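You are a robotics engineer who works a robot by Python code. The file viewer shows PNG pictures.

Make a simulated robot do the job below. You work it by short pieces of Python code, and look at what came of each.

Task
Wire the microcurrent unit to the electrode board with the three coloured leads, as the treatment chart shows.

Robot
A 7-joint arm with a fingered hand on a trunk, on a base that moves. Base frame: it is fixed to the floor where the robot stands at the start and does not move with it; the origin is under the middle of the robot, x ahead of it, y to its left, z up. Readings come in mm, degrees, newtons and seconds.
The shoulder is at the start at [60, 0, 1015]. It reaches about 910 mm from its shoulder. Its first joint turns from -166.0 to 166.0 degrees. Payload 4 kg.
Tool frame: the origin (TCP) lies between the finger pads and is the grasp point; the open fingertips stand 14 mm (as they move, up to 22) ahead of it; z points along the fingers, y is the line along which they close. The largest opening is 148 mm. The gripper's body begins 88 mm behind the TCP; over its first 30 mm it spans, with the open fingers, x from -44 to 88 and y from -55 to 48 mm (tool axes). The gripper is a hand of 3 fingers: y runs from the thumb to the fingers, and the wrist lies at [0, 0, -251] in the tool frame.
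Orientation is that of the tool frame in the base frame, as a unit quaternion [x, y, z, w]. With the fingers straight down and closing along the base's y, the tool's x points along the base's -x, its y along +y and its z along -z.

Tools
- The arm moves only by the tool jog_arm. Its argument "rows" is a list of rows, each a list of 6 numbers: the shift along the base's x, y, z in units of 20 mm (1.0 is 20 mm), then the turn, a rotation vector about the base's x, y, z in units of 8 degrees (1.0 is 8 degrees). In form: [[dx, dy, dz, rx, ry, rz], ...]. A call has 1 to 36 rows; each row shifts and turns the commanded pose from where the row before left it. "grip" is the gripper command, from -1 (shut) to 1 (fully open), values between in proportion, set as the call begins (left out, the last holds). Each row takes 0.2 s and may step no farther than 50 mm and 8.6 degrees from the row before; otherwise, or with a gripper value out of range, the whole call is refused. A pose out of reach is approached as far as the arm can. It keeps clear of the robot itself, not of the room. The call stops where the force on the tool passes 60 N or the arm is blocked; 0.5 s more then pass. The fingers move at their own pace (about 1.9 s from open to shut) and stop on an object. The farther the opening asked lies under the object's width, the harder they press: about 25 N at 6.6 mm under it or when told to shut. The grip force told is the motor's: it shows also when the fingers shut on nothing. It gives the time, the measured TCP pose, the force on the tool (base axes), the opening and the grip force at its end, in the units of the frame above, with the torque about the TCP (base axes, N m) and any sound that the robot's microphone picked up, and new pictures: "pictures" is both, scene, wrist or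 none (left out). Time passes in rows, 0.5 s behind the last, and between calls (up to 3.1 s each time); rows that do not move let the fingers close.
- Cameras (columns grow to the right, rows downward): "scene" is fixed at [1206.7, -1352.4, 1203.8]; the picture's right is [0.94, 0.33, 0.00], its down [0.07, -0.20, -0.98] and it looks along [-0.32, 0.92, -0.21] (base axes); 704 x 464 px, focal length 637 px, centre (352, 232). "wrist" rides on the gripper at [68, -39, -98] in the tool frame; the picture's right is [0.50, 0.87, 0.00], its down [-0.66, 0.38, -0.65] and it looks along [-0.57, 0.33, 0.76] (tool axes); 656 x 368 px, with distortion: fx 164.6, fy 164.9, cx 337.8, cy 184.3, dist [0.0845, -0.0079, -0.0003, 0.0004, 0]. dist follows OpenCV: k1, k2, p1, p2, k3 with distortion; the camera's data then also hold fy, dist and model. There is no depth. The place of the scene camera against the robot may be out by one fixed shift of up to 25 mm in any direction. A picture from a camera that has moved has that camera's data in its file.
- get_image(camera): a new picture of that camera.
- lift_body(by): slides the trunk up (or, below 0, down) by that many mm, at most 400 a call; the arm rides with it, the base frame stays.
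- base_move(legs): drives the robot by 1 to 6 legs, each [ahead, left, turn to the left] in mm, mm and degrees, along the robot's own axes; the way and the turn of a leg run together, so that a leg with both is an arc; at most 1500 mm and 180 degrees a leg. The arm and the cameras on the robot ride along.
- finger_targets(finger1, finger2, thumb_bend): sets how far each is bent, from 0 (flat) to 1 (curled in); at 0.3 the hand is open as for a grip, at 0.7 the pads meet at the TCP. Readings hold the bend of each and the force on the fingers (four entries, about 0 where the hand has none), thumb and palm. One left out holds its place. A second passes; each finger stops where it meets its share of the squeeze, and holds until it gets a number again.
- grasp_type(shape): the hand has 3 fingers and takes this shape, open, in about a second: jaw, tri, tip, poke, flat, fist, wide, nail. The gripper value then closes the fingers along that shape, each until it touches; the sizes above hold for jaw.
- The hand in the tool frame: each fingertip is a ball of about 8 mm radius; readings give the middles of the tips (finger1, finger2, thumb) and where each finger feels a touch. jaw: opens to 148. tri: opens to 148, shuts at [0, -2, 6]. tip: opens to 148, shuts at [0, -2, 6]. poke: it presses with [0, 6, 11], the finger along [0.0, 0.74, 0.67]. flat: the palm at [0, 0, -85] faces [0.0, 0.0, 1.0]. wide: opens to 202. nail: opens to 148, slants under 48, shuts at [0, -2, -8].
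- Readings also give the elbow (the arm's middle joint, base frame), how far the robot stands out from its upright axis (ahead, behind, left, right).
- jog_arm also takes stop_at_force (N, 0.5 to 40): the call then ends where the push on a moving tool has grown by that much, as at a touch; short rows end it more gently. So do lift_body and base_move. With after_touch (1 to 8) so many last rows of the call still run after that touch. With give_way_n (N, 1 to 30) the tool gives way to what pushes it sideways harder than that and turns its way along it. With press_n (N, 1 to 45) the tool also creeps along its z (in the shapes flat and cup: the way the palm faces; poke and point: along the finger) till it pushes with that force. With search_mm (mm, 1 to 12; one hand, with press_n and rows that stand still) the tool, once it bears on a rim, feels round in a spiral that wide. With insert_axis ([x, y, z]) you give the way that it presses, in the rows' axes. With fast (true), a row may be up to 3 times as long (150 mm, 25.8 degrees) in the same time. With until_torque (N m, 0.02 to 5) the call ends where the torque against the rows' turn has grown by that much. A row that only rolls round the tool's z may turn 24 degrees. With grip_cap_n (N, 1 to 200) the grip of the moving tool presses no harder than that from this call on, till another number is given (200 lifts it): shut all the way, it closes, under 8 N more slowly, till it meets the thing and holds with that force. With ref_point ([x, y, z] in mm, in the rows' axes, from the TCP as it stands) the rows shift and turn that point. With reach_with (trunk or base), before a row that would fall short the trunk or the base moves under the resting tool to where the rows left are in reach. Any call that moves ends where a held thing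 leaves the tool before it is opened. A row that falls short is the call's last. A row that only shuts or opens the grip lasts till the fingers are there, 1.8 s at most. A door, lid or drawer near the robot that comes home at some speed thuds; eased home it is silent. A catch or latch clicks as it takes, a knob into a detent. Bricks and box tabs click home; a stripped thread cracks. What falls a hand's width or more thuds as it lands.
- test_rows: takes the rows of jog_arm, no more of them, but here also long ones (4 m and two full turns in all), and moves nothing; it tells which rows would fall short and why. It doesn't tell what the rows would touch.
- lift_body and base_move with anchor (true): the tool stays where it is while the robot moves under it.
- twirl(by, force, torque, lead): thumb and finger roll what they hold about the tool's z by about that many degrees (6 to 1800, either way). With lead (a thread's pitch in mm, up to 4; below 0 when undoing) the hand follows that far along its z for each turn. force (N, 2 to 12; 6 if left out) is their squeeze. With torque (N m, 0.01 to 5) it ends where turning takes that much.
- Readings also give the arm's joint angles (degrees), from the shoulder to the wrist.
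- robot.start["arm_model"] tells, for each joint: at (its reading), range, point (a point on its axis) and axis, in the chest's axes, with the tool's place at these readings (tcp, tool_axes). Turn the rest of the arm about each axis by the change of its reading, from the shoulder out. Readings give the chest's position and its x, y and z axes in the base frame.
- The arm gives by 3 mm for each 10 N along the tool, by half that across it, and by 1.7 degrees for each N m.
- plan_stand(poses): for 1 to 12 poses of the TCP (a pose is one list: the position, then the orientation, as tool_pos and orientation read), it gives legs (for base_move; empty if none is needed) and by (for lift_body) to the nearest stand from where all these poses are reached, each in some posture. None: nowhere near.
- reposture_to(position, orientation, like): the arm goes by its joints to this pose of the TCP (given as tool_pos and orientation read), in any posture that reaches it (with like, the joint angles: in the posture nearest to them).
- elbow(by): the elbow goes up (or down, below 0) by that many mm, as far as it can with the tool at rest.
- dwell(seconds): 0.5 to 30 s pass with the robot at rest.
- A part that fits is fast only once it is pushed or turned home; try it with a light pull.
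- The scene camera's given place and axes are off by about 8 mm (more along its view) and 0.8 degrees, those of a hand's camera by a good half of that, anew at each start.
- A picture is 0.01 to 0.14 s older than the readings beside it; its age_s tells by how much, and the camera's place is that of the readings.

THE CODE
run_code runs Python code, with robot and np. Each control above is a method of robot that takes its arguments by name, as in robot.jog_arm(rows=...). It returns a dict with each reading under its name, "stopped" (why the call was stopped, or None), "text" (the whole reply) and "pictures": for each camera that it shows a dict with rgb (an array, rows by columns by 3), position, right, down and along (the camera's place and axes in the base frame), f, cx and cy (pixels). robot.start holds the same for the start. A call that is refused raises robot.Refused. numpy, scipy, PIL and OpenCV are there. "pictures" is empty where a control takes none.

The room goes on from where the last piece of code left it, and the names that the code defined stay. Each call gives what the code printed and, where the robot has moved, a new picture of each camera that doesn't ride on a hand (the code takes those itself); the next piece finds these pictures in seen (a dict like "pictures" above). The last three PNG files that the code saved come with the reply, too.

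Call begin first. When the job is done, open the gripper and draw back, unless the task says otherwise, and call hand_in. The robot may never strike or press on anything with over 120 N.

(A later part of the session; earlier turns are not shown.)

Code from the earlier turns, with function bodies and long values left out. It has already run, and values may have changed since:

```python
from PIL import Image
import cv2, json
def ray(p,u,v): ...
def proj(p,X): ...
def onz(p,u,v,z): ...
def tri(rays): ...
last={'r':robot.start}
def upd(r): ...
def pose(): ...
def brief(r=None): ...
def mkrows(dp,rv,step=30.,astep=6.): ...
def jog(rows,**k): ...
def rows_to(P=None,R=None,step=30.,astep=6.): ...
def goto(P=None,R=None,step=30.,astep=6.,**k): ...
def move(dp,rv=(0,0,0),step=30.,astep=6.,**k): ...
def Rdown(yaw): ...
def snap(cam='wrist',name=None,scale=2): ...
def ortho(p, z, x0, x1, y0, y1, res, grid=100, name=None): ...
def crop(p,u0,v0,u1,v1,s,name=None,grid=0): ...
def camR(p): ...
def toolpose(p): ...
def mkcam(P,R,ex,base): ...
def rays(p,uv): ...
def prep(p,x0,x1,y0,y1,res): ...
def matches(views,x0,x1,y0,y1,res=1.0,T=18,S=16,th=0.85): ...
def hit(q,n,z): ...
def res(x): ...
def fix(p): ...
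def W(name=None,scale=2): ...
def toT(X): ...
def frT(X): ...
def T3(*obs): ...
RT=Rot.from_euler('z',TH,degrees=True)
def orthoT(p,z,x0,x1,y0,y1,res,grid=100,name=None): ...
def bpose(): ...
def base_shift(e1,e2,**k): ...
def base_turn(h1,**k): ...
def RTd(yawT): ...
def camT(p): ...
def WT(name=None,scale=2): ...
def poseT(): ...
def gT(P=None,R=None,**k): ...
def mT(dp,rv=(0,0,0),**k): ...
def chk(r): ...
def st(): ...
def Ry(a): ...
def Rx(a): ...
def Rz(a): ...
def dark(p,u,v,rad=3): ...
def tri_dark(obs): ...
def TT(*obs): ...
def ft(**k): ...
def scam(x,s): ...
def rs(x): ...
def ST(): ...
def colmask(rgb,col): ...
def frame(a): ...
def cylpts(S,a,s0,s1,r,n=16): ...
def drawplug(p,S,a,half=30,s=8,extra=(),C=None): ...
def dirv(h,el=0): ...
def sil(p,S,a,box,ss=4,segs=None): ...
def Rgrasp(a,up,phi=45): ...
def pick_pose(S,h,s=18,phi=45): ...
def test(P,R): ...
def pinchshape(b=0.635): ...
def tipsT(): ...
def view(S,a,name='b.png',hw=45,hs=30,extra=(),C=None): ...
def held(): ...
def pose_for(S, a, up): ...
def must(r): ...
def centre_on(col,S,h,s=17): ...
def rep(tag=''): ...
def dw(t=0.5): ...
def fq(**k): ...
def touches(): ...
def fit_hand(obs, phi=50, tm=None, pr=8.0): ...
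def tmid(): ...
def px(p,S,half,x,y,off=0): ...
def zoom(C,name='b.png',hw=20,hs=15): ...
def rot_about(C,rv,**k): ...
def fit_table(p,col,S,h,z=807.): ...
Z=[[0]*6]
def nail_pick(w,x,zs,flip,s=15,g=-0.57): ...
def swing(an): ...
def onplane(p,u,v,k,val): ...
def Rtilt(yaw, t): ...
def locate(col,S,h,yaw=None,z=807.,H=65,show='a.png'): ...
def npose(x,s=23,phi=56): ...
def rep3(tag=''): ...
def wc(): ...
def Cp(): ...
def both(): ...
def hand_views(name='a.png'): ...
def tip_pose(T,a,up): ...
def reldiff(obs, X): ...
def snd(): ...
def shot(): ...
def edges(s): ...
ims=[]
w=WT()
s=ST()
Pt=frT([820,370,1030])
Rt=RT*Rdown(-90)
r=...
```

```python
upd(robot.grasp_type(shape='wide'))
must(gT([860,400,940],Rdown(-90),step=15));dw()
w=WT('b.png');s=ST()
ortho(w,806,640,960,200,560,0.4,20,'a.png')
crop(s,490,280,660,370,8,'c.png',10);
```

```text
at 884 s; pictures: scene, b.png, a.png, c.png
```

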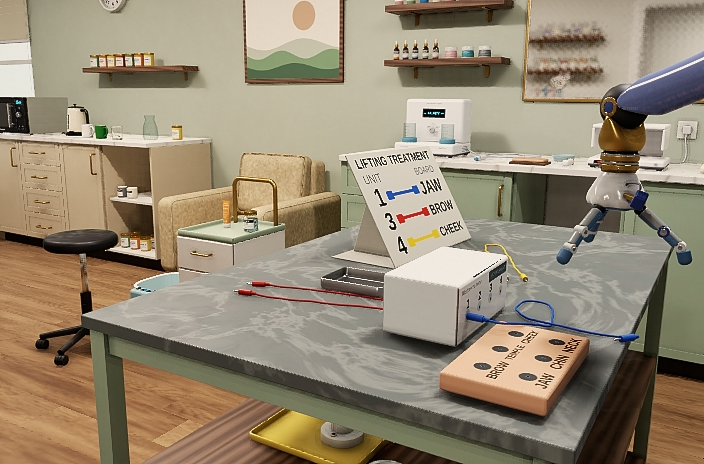

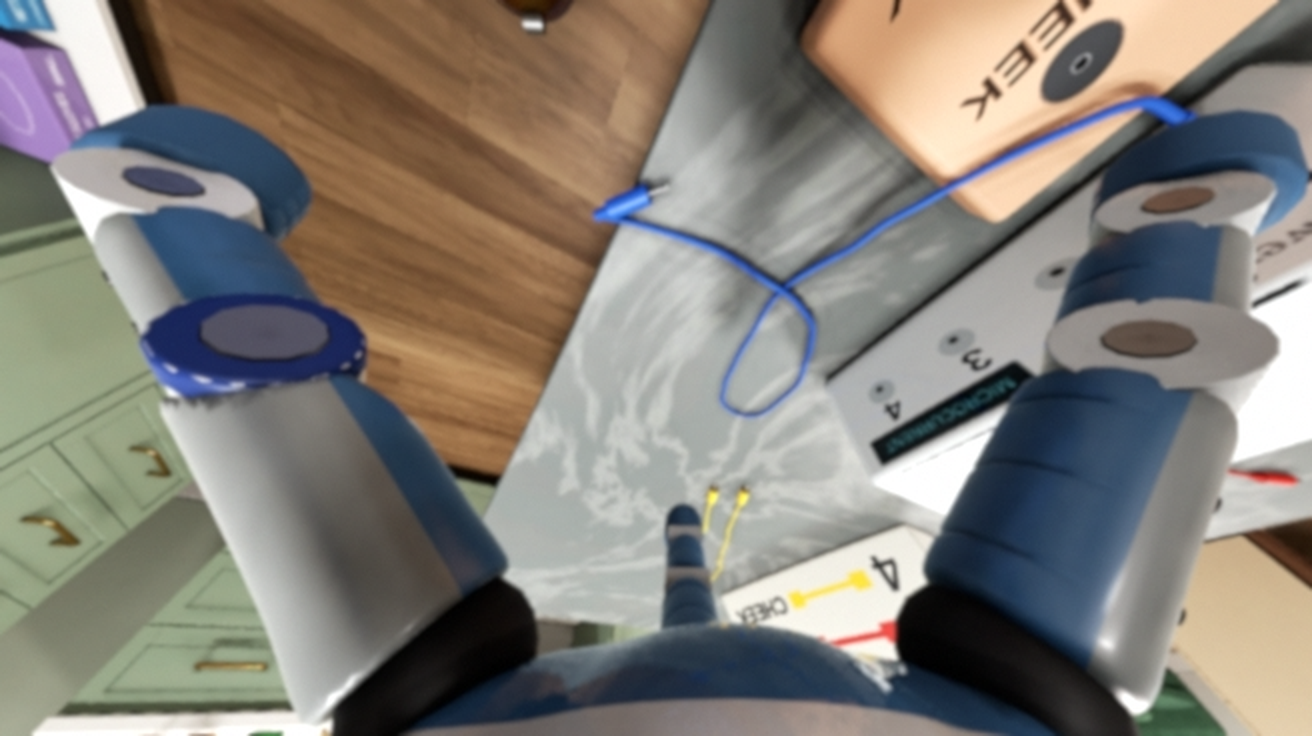

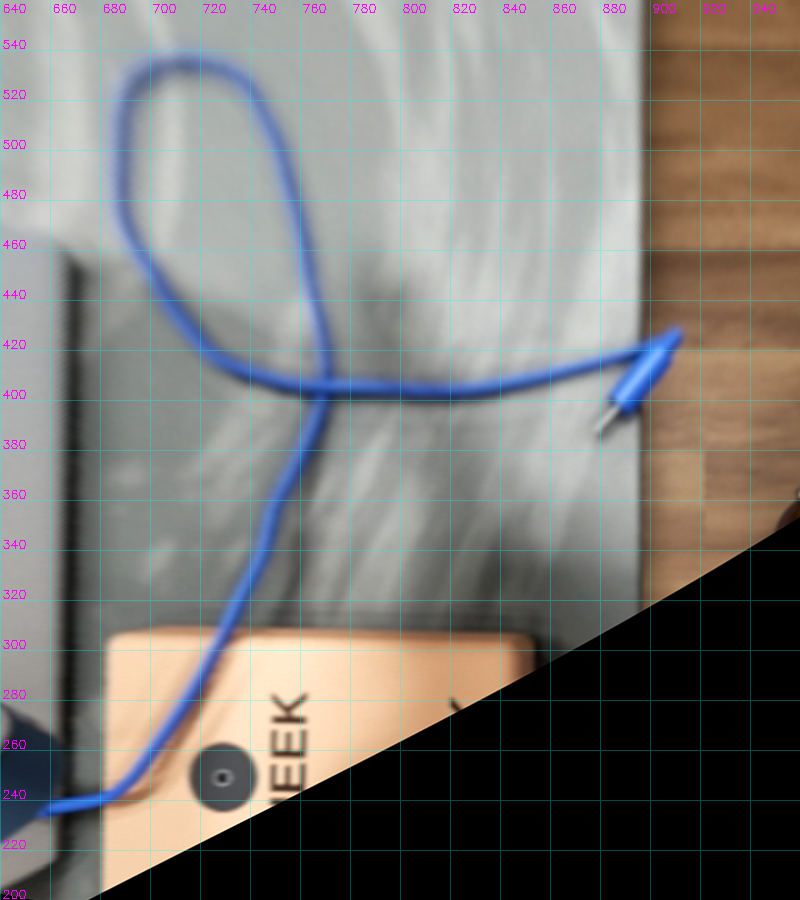

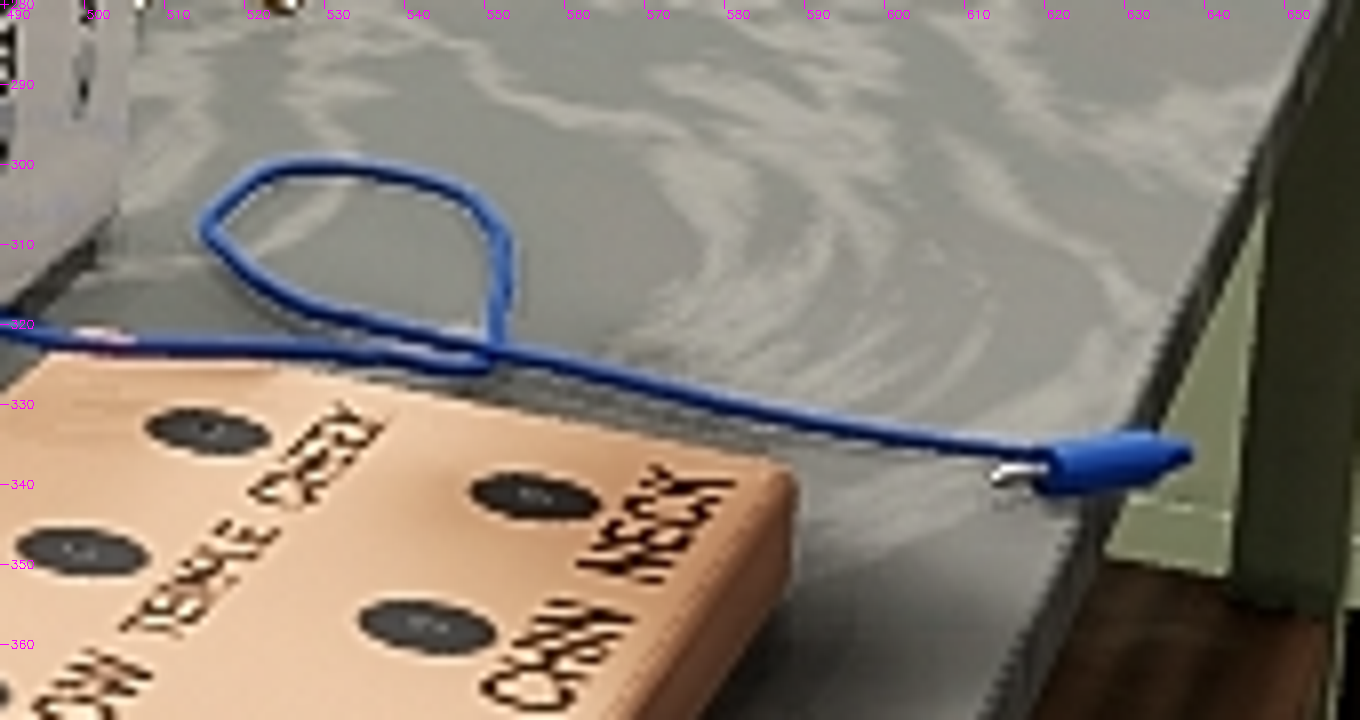

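```python
print([(j['range']) for j in robot.start['arm_model']['joints']] if 'joints' in robot.start['arm_model'] else robot.start['arm_model'])
must(gT([850,409,880],Rdown(10),step=15,astep=7));dw();st()
w=WT('b.png')
ortho(w,803,760,930,340,480,0.2,10,'a.png');
```

```text
{'at': [-6.63, -21.49, -46.0, 110.0, -15.32, 85.47, -126.07], 'range': [[-164.0, 164.0], [-84.0, 118.0], [-147.0, 147.0], [2.0, 147.0], [-164.0, 164.0], [-115.0, 115.0], [-172.0, 172.0]], 'point': [[60.0, 0.0, -161.7], [60.1, 0.0, 0.2], [23.3, -4.3, 94.2], [-35.9, -37.6, 322.7], [44.0, -107.8, 349.6], [221.2, -236.9, 332.2], [221.2, -236.9, 262.2]], 'axis': [[-0.0001, 0.0, -1.0], [-0.1154, 0.9933, 0.0], [-0.3638, -0.0423, 0.9305], [0.5847, 0.7673, 0.2635], [0.8058, -0.5869, -0.0791], [0.5888, 0.8083, 0.0001], [-0.0001, 0.0001, -1.0]], 'slides': [False, False, False, False, False, False, False], 'tcp': [221.2, -236.8, 81.5], 'tool_axes': [[-1.0, 0.0001, 0.0001], [0.0001, 1.0, 0.0001], [-0.0001, 0.0001, -1.0]]}
P [851.26 407.34 880.3 ] z [-0.  0. -1.] F [0.05 0.02 0.45] w 201.1 gf 0.0 J [31.8, 17.7, 0.7, 100.6, -0.2, 61.7, -130.6]
at 888 s; pictures: scene, b.png, a.png
```

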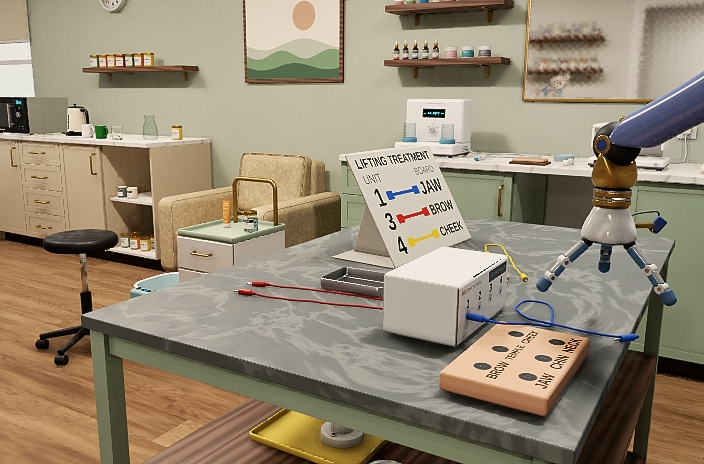

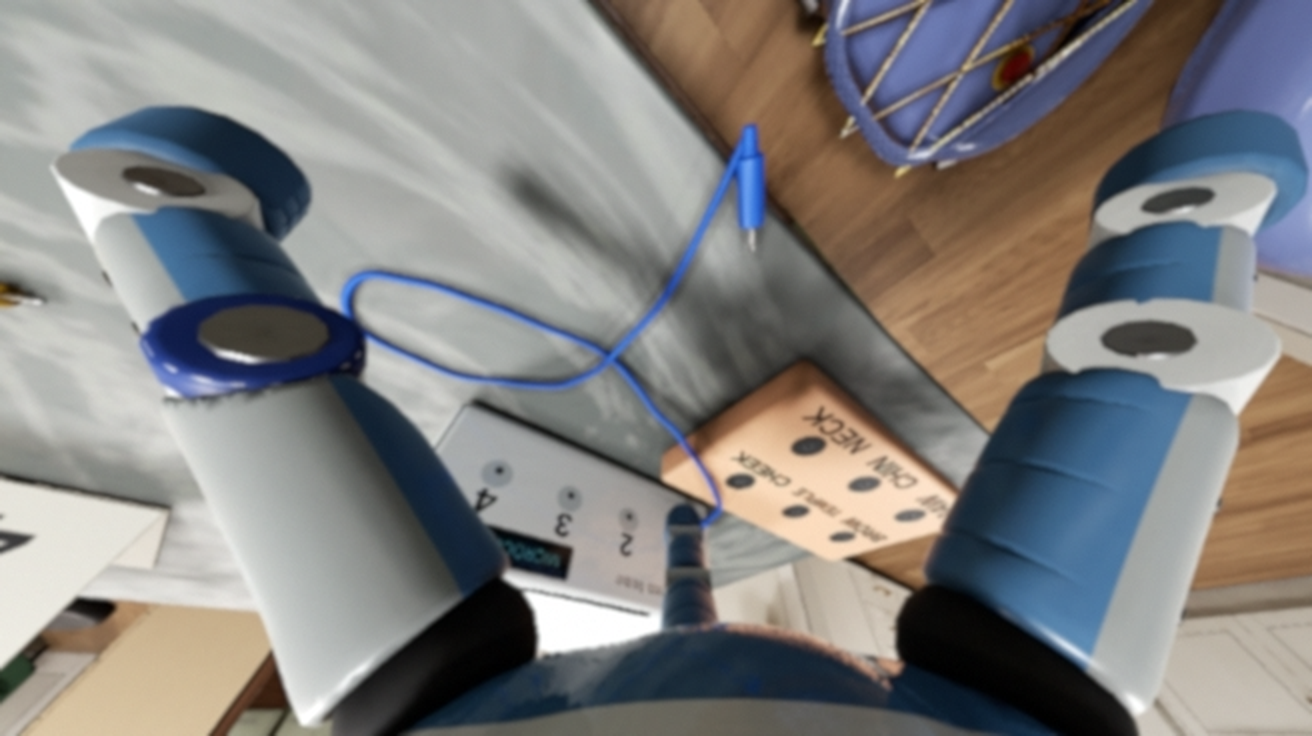

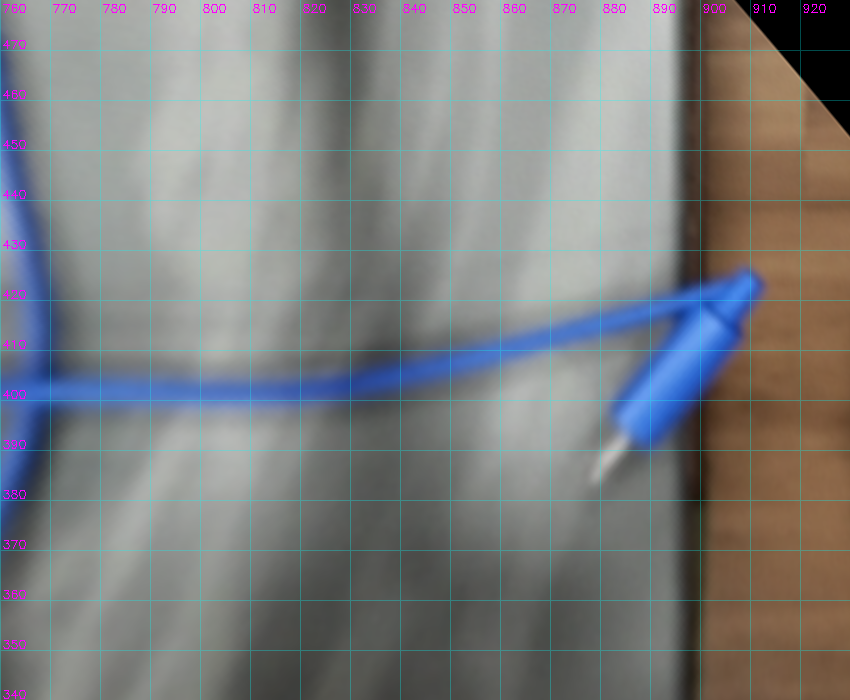

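```python
upd(robot.grasp_type(shape='nail'));jog(Z*10,grip=-0.66,grip_cap_n=5)
nail_pick(w,np.array([843,405.5,12.]),803.,False,s=0,g=-0.66)
hand_views();
```

```text
hover P [842.92 399.94 816.4 ] F [-0.27 -0.25  0.02] tips [[16.6, 10.7, -8.2], [-17.5, 11.0, -8.0]] tipz [824.62 824.42] ff [0.1, 0.1, 0.0] []
   ! stopped in row 14: the force on the tool changed by as much as was asked; the commanded pose now lies on the row's line, as far along as the tool got
touch P [843.2  399.59 799.9 ] F [-0.06  0.29 -0.1 ] tips [[18.8, 11.5, -8.6], [-17.5, 11.0, -8.0]] tipz [808.52 807.92] ff [0.2, 0.4, 0.0] ['touch: [-, [-17.1, 8.1, 0.2], -]']
press P [843.22 399.49 799.8 ] F [-0.07 -0.46  2.41] tips [[17.7, 10.1, -8.3], [-18.2, 10.0, -7.4]] tipz [808.12 807.22] ff [2.5, 1.6, 0.0] ['touch: [[16.3, 9.5, -1.0], [-15.1, 9.1, 0.1], -]']
shut P [844.16 399.38 800.7 ] F [-0.18 -0.28  3.7 ] tips [[9.1, 5.2, -6.9], [-8.1, 4.5, -8.1]] tipz [807.6 808.8] ff [0.7, 0.0, 0.1] ['touch: [[8.9, 4.9, -0.2], -, -]']
[[9.1, 5.2, -6.9], [-8.1, 4.5, -8.1], [0.3, -8.1, -6.1]] 0.0
at 903 s; pictures: scene, a.png
```

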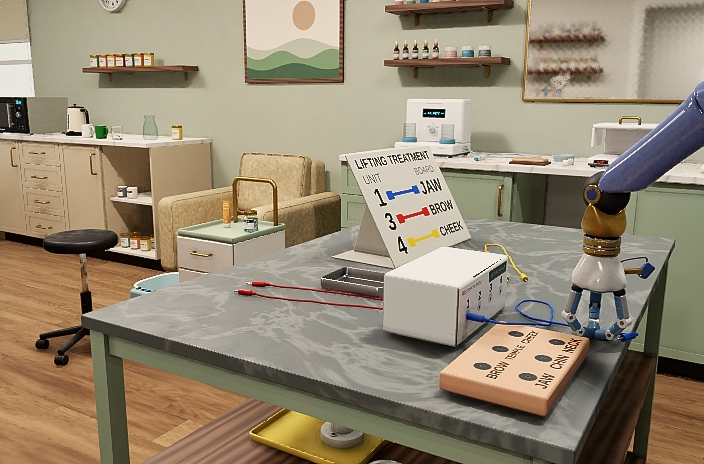

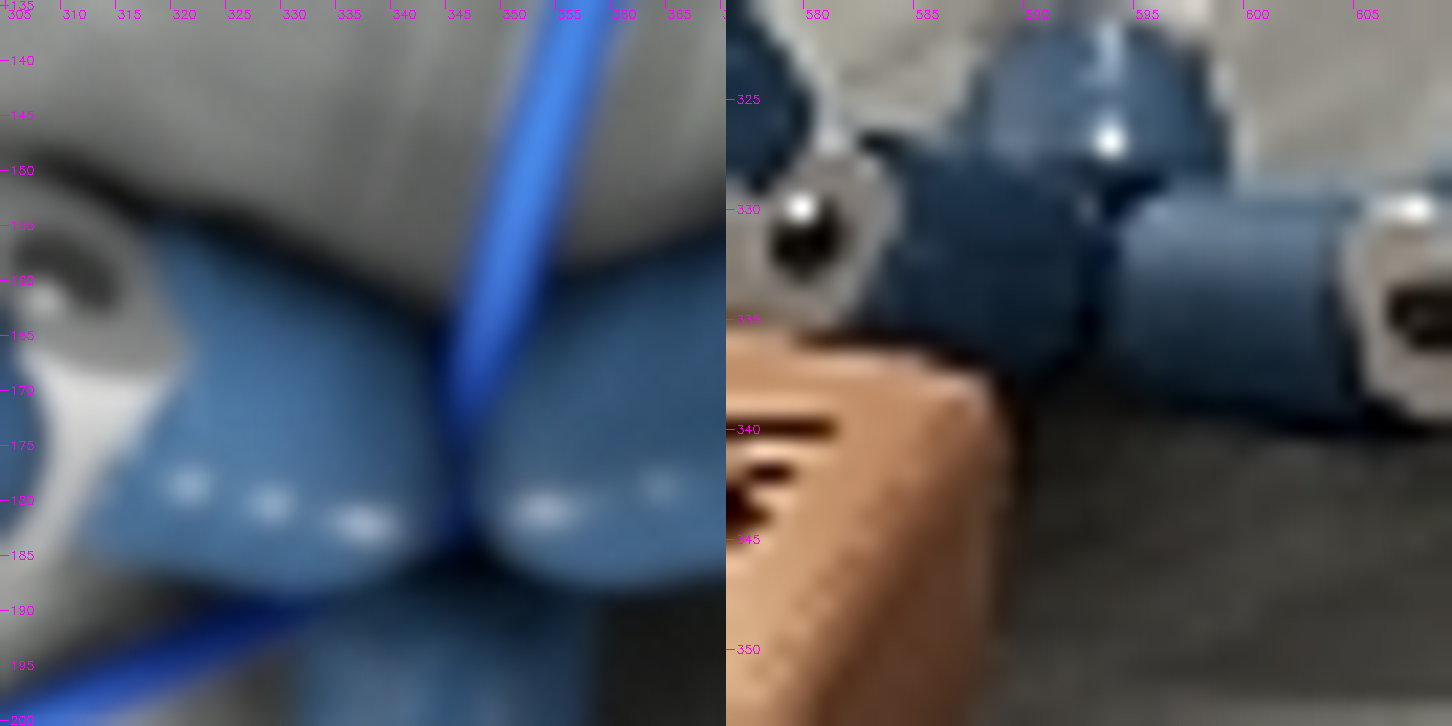

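```python
r=jog(mkrows(RT.apply([-27,14,0]),np.array([0,0,-8.]),3,2),press_n=2);rep('drag');print(last['r']['fingertips'])
w=WT('b.png');s=ST()
crop(s,490,280,660,370,8,'c.png',10);
```

```text
drag P [816.05 414.27 799.7 ] F [0.51 0.01 0.6 ] tips [[9.1, 5.2, -6.9], [-7.7, 4.6, -7.1]] tipz [806.61 806.81] ff [1.4, 0.0, 0.0] ['touch: [[9.1, 4.7, 0.5], -, [-0.2, -7.5, -0.7]]']
[[9.1, 5.2, -6.9], [-7.7, 4.6, -7.1], [0.0, -8.0, -8.1]]
at 906 s; pictures: scene, b.png, c.png
```

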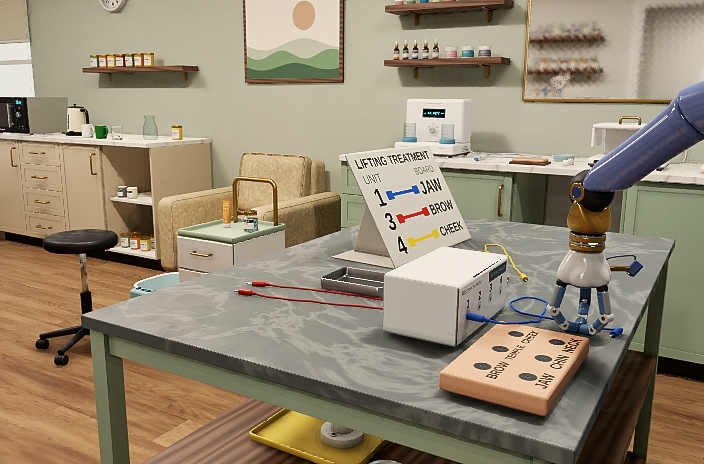

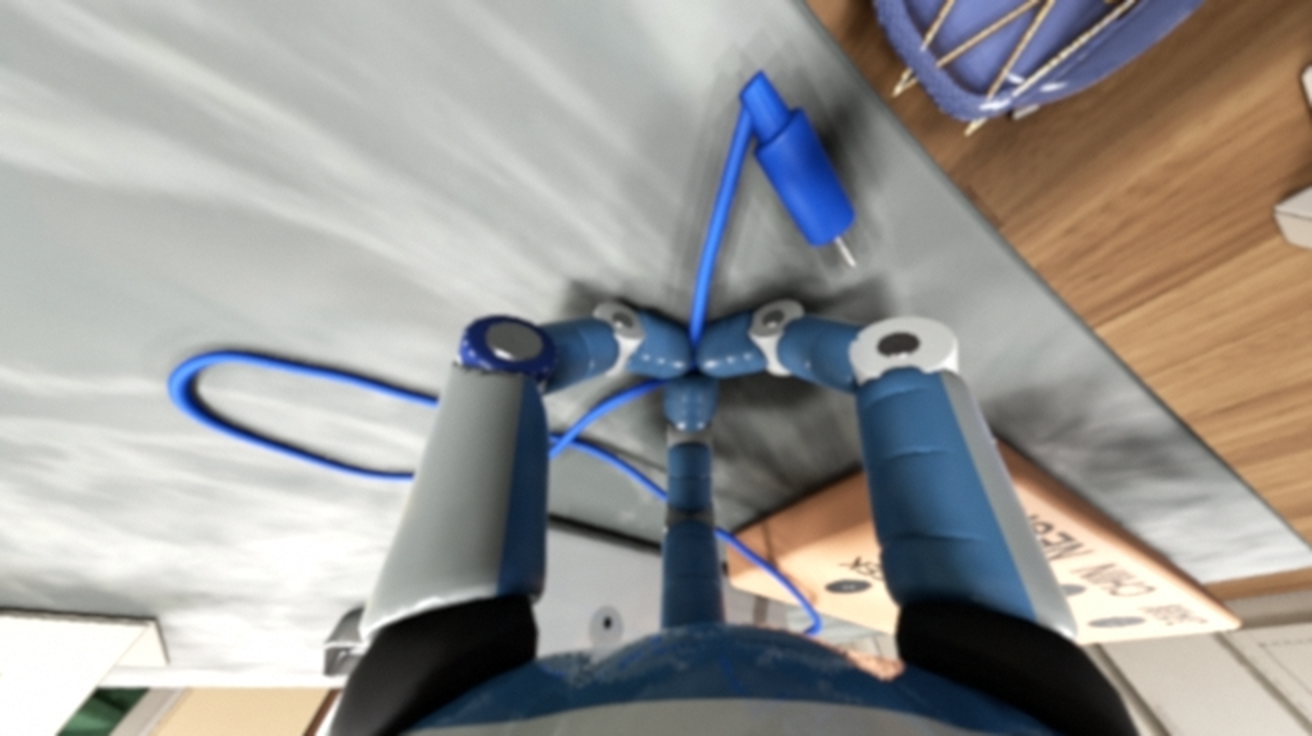

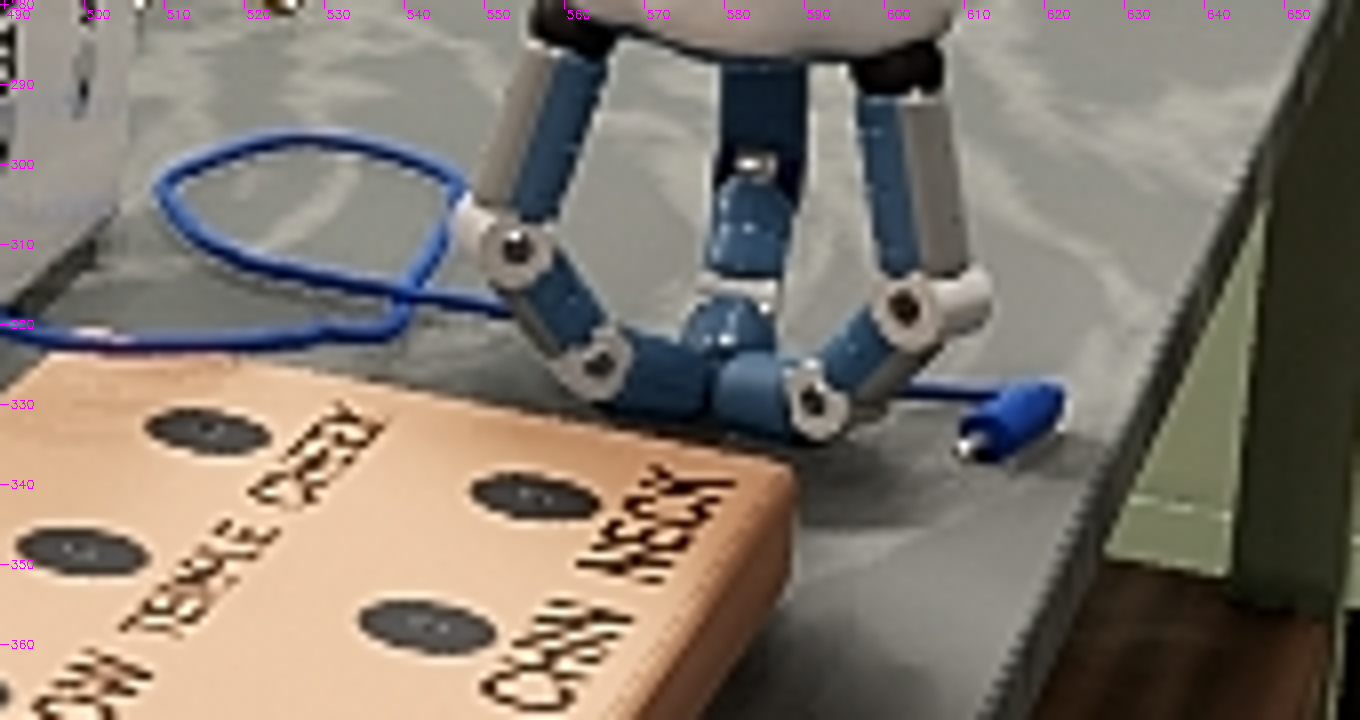

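```python
r=jog(mkrows(RT.apply([8,50,0]),np.array([0,0,-40.]),4,3),press_n=2);rep('drag');w1=WT();s1=ST()
r=jog(mkrows(RT.apply([-2,55,0]),np.array([0,0,-30.]),4,3),press_n=2);rep('drag');print(last['r']['fingertips'])
w=WT('b.png');s=ST()
Image.fromarray(np.vstack([crop(s1,490,270,660,350,8,None,10),crop(s,490,270,660,350,8,None,10)])).save('c.png')
```

```text
drag P [823.98 464.51 800.6 ] F [-0.17 -0.65  1.7 ] tips [[9.1, 5.2, -6.9], [-7.7, 4.6, -7.1]] tipz [807.5 807.7] ff [1.2, 0.1, 0.0] ['touch: [[9.2, 5.3, 0.2], -, -]']
drag P [822.5 519.1 800.4] F [-0.6  -0.54  3.3 ] tips [[9.1, 5.2, -6.9], [-7.7, 4.6, -7.1]] tipz [807.31 807.52] ff [2.2, 0.2, 0.1] ['touch: [[7.8, 5.2, 0.6], -, [-0.6, -7.0, -0.1]]']
[[9.1, 5.2, -6.9], [-7.7, 4.6, -7.1], [0.0, -8.0, -8.1]]
at 912 s; pictures: scene, b.png, c.png
```

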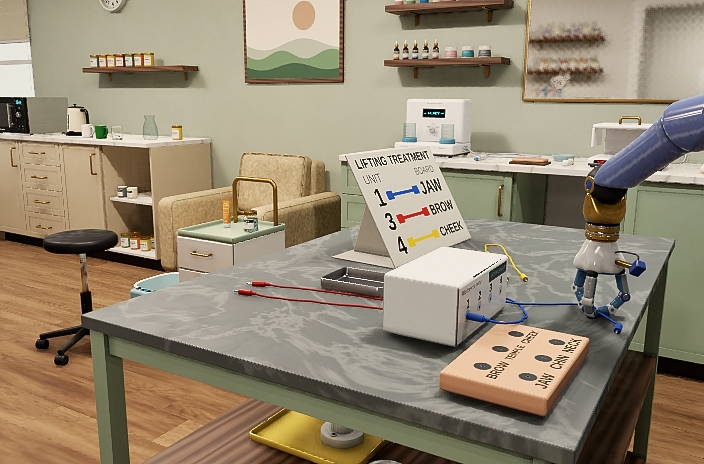

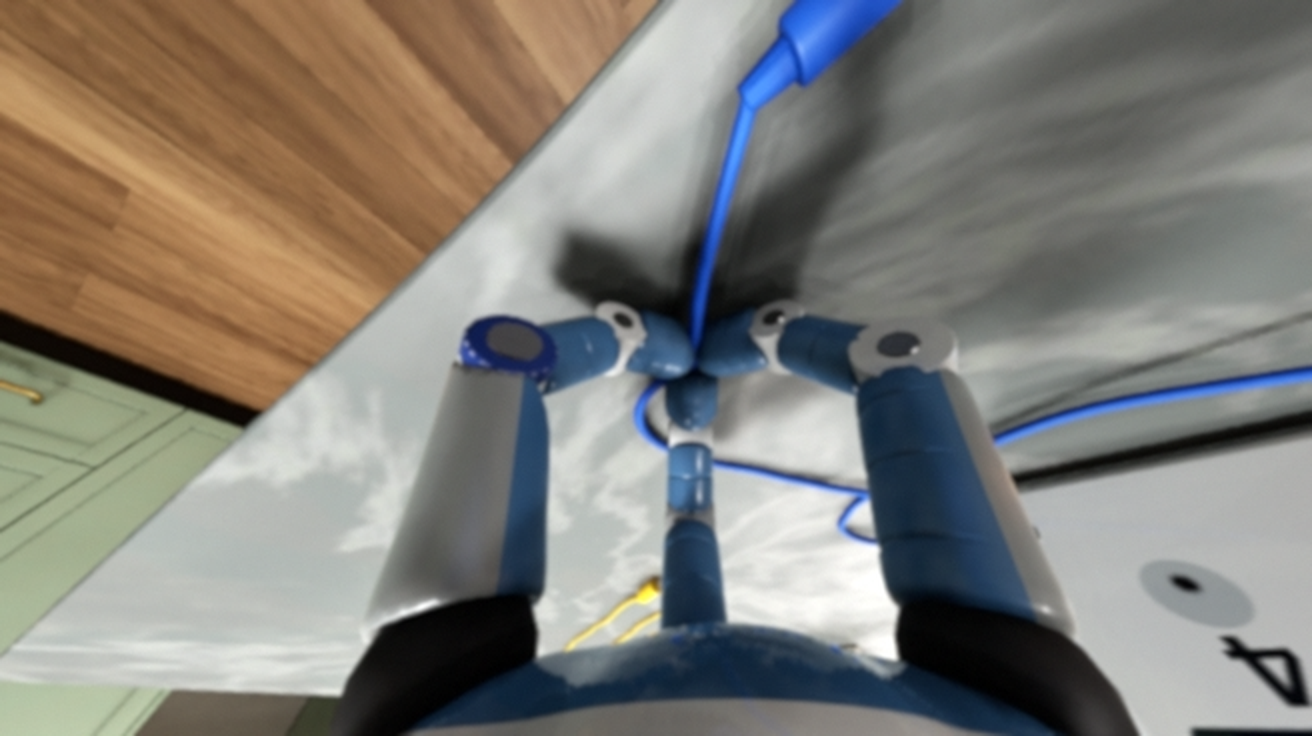

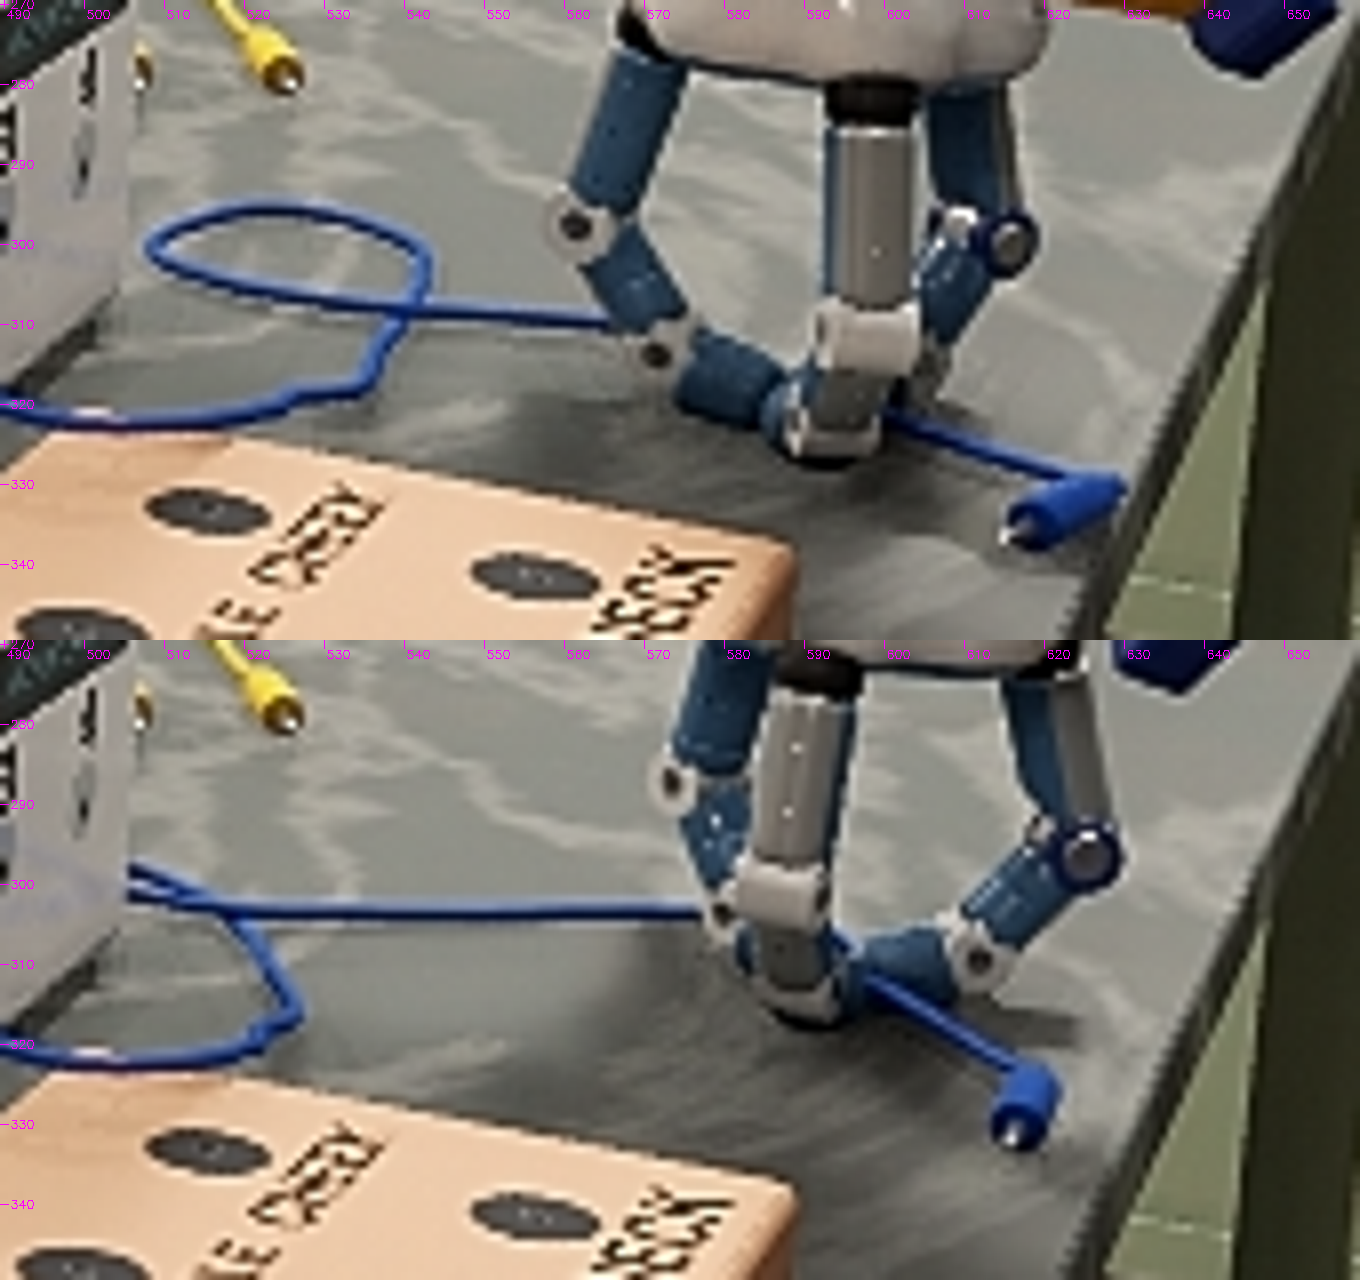

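```python
r=jog(mkrows(RT.apply([-3,30,0]),np.array([0,0,-22.]),3,2),press_n=2);rep('drag')
w=WT('b.png')
must(jog(mkrows(RT.apply([0,0,1.5]),np.zeros(3),1)+Z*5,grip=-0.55))
must(mT([0,0,25],step=5));must(mT([0,-50,50],step=12))
upd(robot.grasp_type(shape='wide'));dw();w=WT('c.png')
ortho(w,805,600,920,340,660,0.4,20,'a.png');
```

```text
drag P [820.37 549.31 799.6 ] F [-0.09 -0.53  1.3 ] tips [[9.1, 5.2, -6.9], [-7.7, 4.6, -7.1]] tipz [806.52 806.69] ff [0.6, 0.0, 0.0] ['touch: [[9.1, 4.3, -0.3], -, -]']
at 922 s; pictures: scene, b.png, c.png, a.png
```

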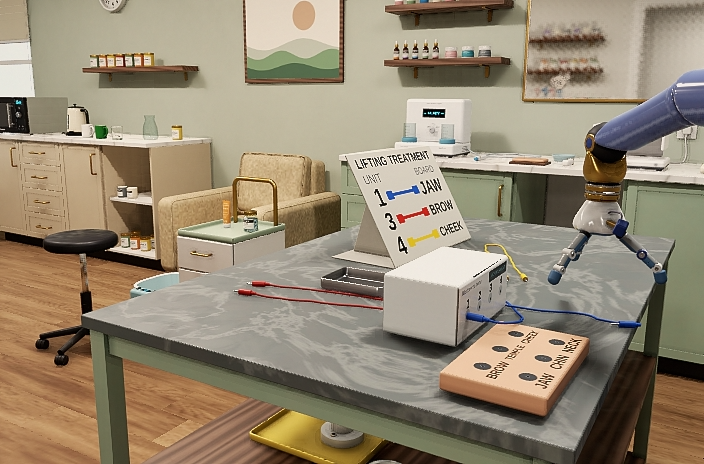

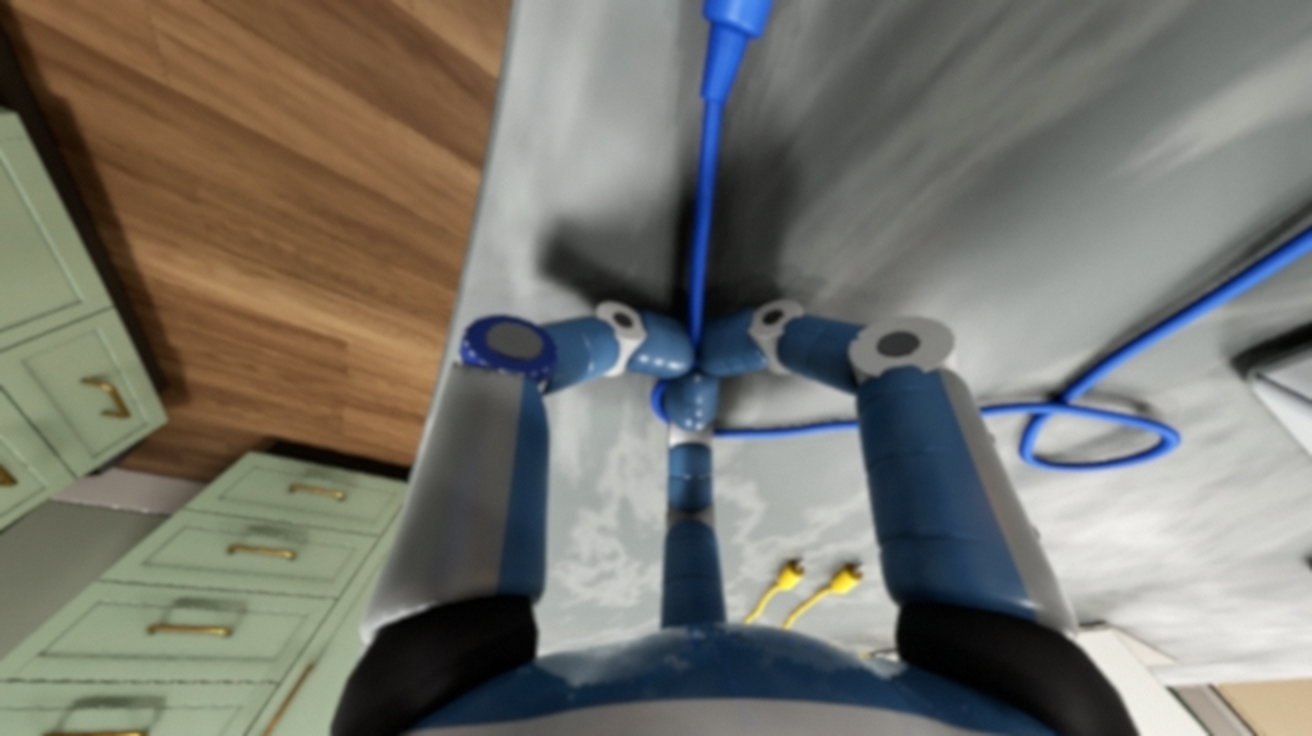

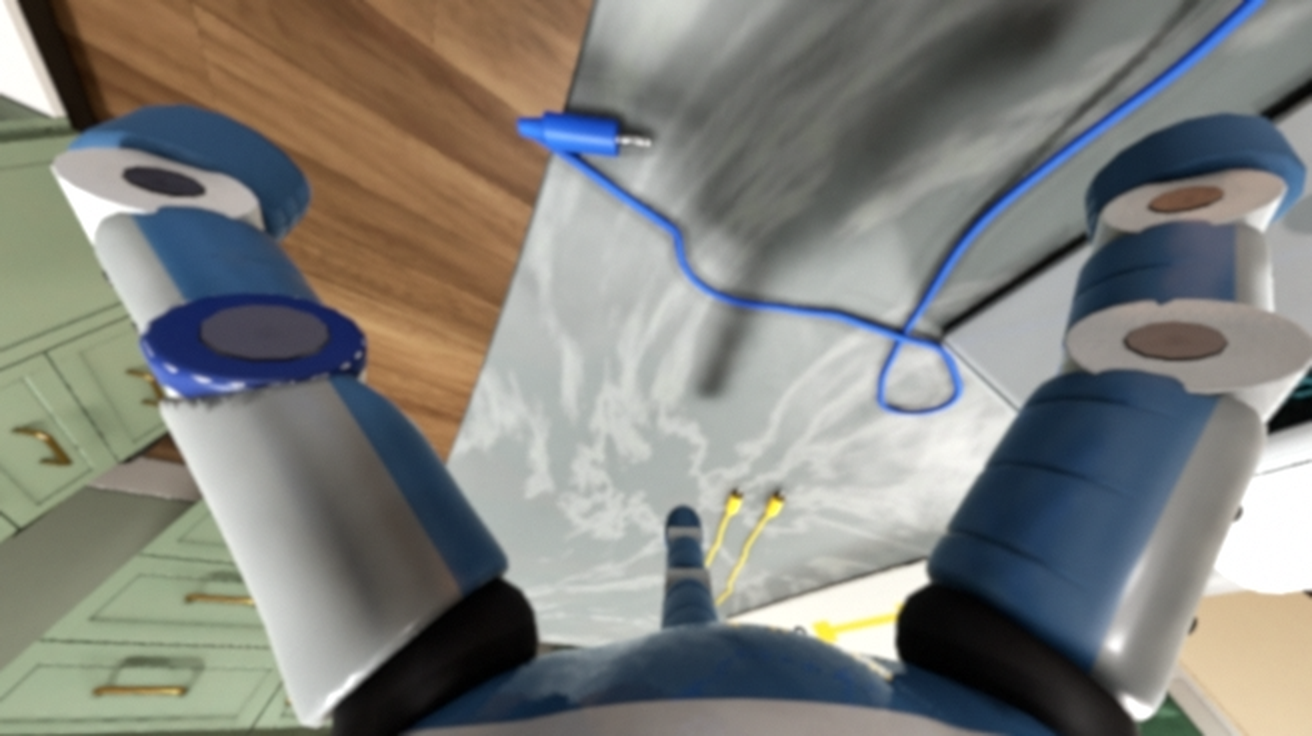

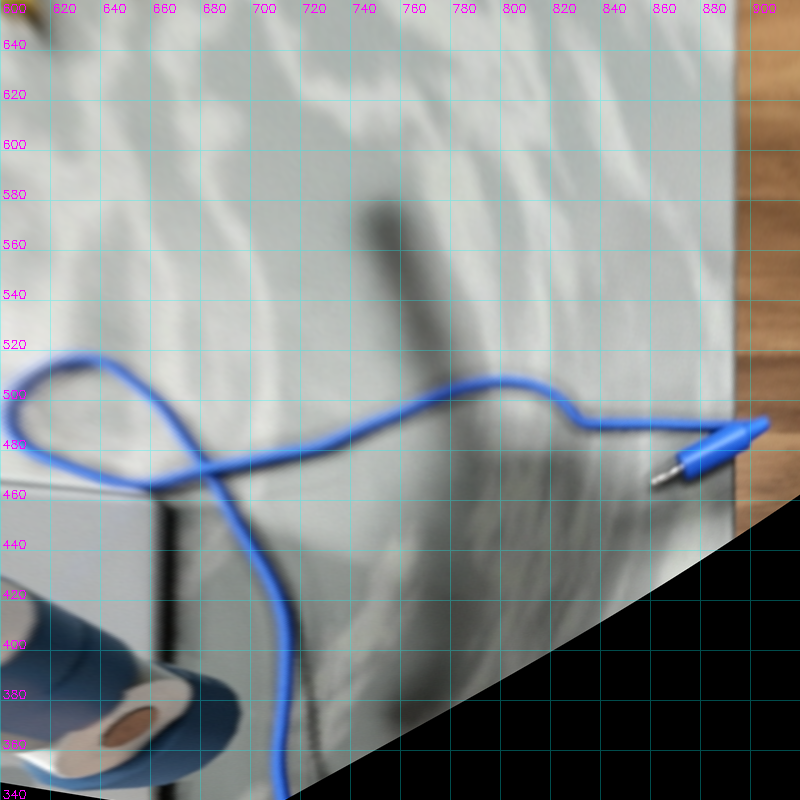

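```python
must(gT([798,500,875],Rdown(2),step=12,astep=7));dw();w=WT()
ortho(w,803,740,920,440,560,0.2,10,'a.png')
def cordpt(w,c,h,z=803.,col='blue',L=12):
    # cord middle across direction h at point c
    n=dirv(h+90);m=colmask(w['rgb'],col).astype(np.float32);ts=np.arange(-L,L+.01,0.25);out=[]
    for k in (-6,0,6):
        X=np.array([c[0],c[1],z])+dirv(h)*k+ts[:,None]*n;q=proj(w,X).astype(np.float32)
        v=cv2.remap(m,q[:,:1].copy(),q[:,1:].copy(),cv2.INTER_LINEAR).ravel();out.append((v*ts).sum()/v.sum())
    p=np.array([c[0],c[1],z])+n*np.mean(out);return np.array([p[0],p[1],h+np.degrees(np.arctan((out[2]-out[0])/12))])
x=cordpt(w,(797,506),3);print(x)
```

```text
[796.99 506.15   3.47]
at 926 s; pictures: scene, a.png
```

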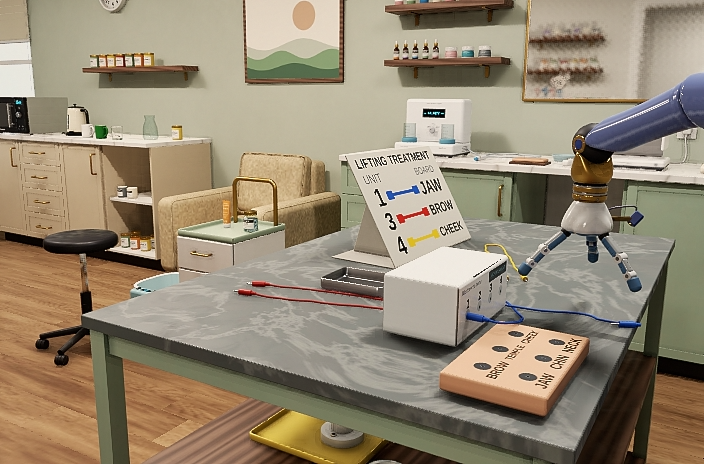

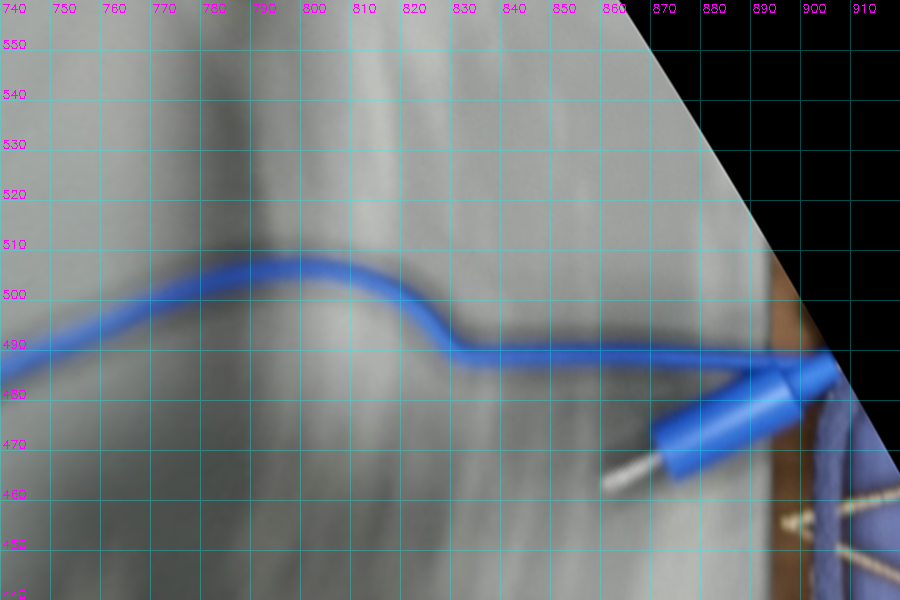

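```python
def cord_pinch(w,x,zs=803.,flip=False,gc=-0.93):
    upd(robot.grasp_type(shape='nail'));jog(Z*10,grip=-0.66,grip_cap_n=3)
    R=Rdown(x[2]+(180 if flip else 0));P=np.array([x[0],x[1],zs+12])-R.apply([0,-3,0])
    must(jog(mkrows(RT.apply(P-w['P']),RT.apply((R*w['R'].inv()).as_rotvec(degrees=True)),6,3)+Z*2))
    mT([0,0,-22],step=1.5,stop_at_force=2)
    jog(Z*4,press_n=2)
    jog(Z*6,grip=gc,grip_cap_n=3,press_n=2);rep3('shut')
cord_pinch(w,x)
r=jog(mkrows(RT.apply([-30,8,0]),np.array([0,0,0.]),3,2),press_n=2);rep('drag');s1=ST()
r=jog(mkrows(RT.apply([-30,22,0]),np.array([0,0,0.]),3,2),press_n=2);rep('drag')
w=WT('b.png');s=ST()
Image.fromarray(np.vstack([crop(s1,490,270,660,350,8,None,10),crop(s,490,270,660,350,8,None,10)])).save('c.png')
```

```text
! stopped in row 13: the force on the tool changed by as much as was asked; the commanded pose now lies on the row's line, as far along as the tool got
shut z 798.3999999999999 F [0.2  0.26 1.48] tips [[7.0, 3.5, -10.1], [-8.6, 4.7, -8.9], [0.6, -10.0, -9.0]] ff [0.0, 0.0, 0.0] 1.3 touch [None, None, [-0.1, -9.5, -0.6]] w 6.9 2.7
drag P [765.99 511.28 798.7 ] F [ 1.04 -0.09  1.6 ] tips [[7.3, 4.1, -8.7], [-7.9, 4.6, -9.3]] tipz [807.42 807.99] ff [0.1, 0.1, 0.0] []
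drag P [736.68 533.26 799.6 ] F [ 1.4  -0.83  3.  ] tips [[7.1, 5.2, -8.1], [-7.9, 4.6, -9.3]] tipz [807.72 808.89] ff [0.1, 0.0, 0.0] []
at 945 s; pictures: scene, b.png, c.png
```

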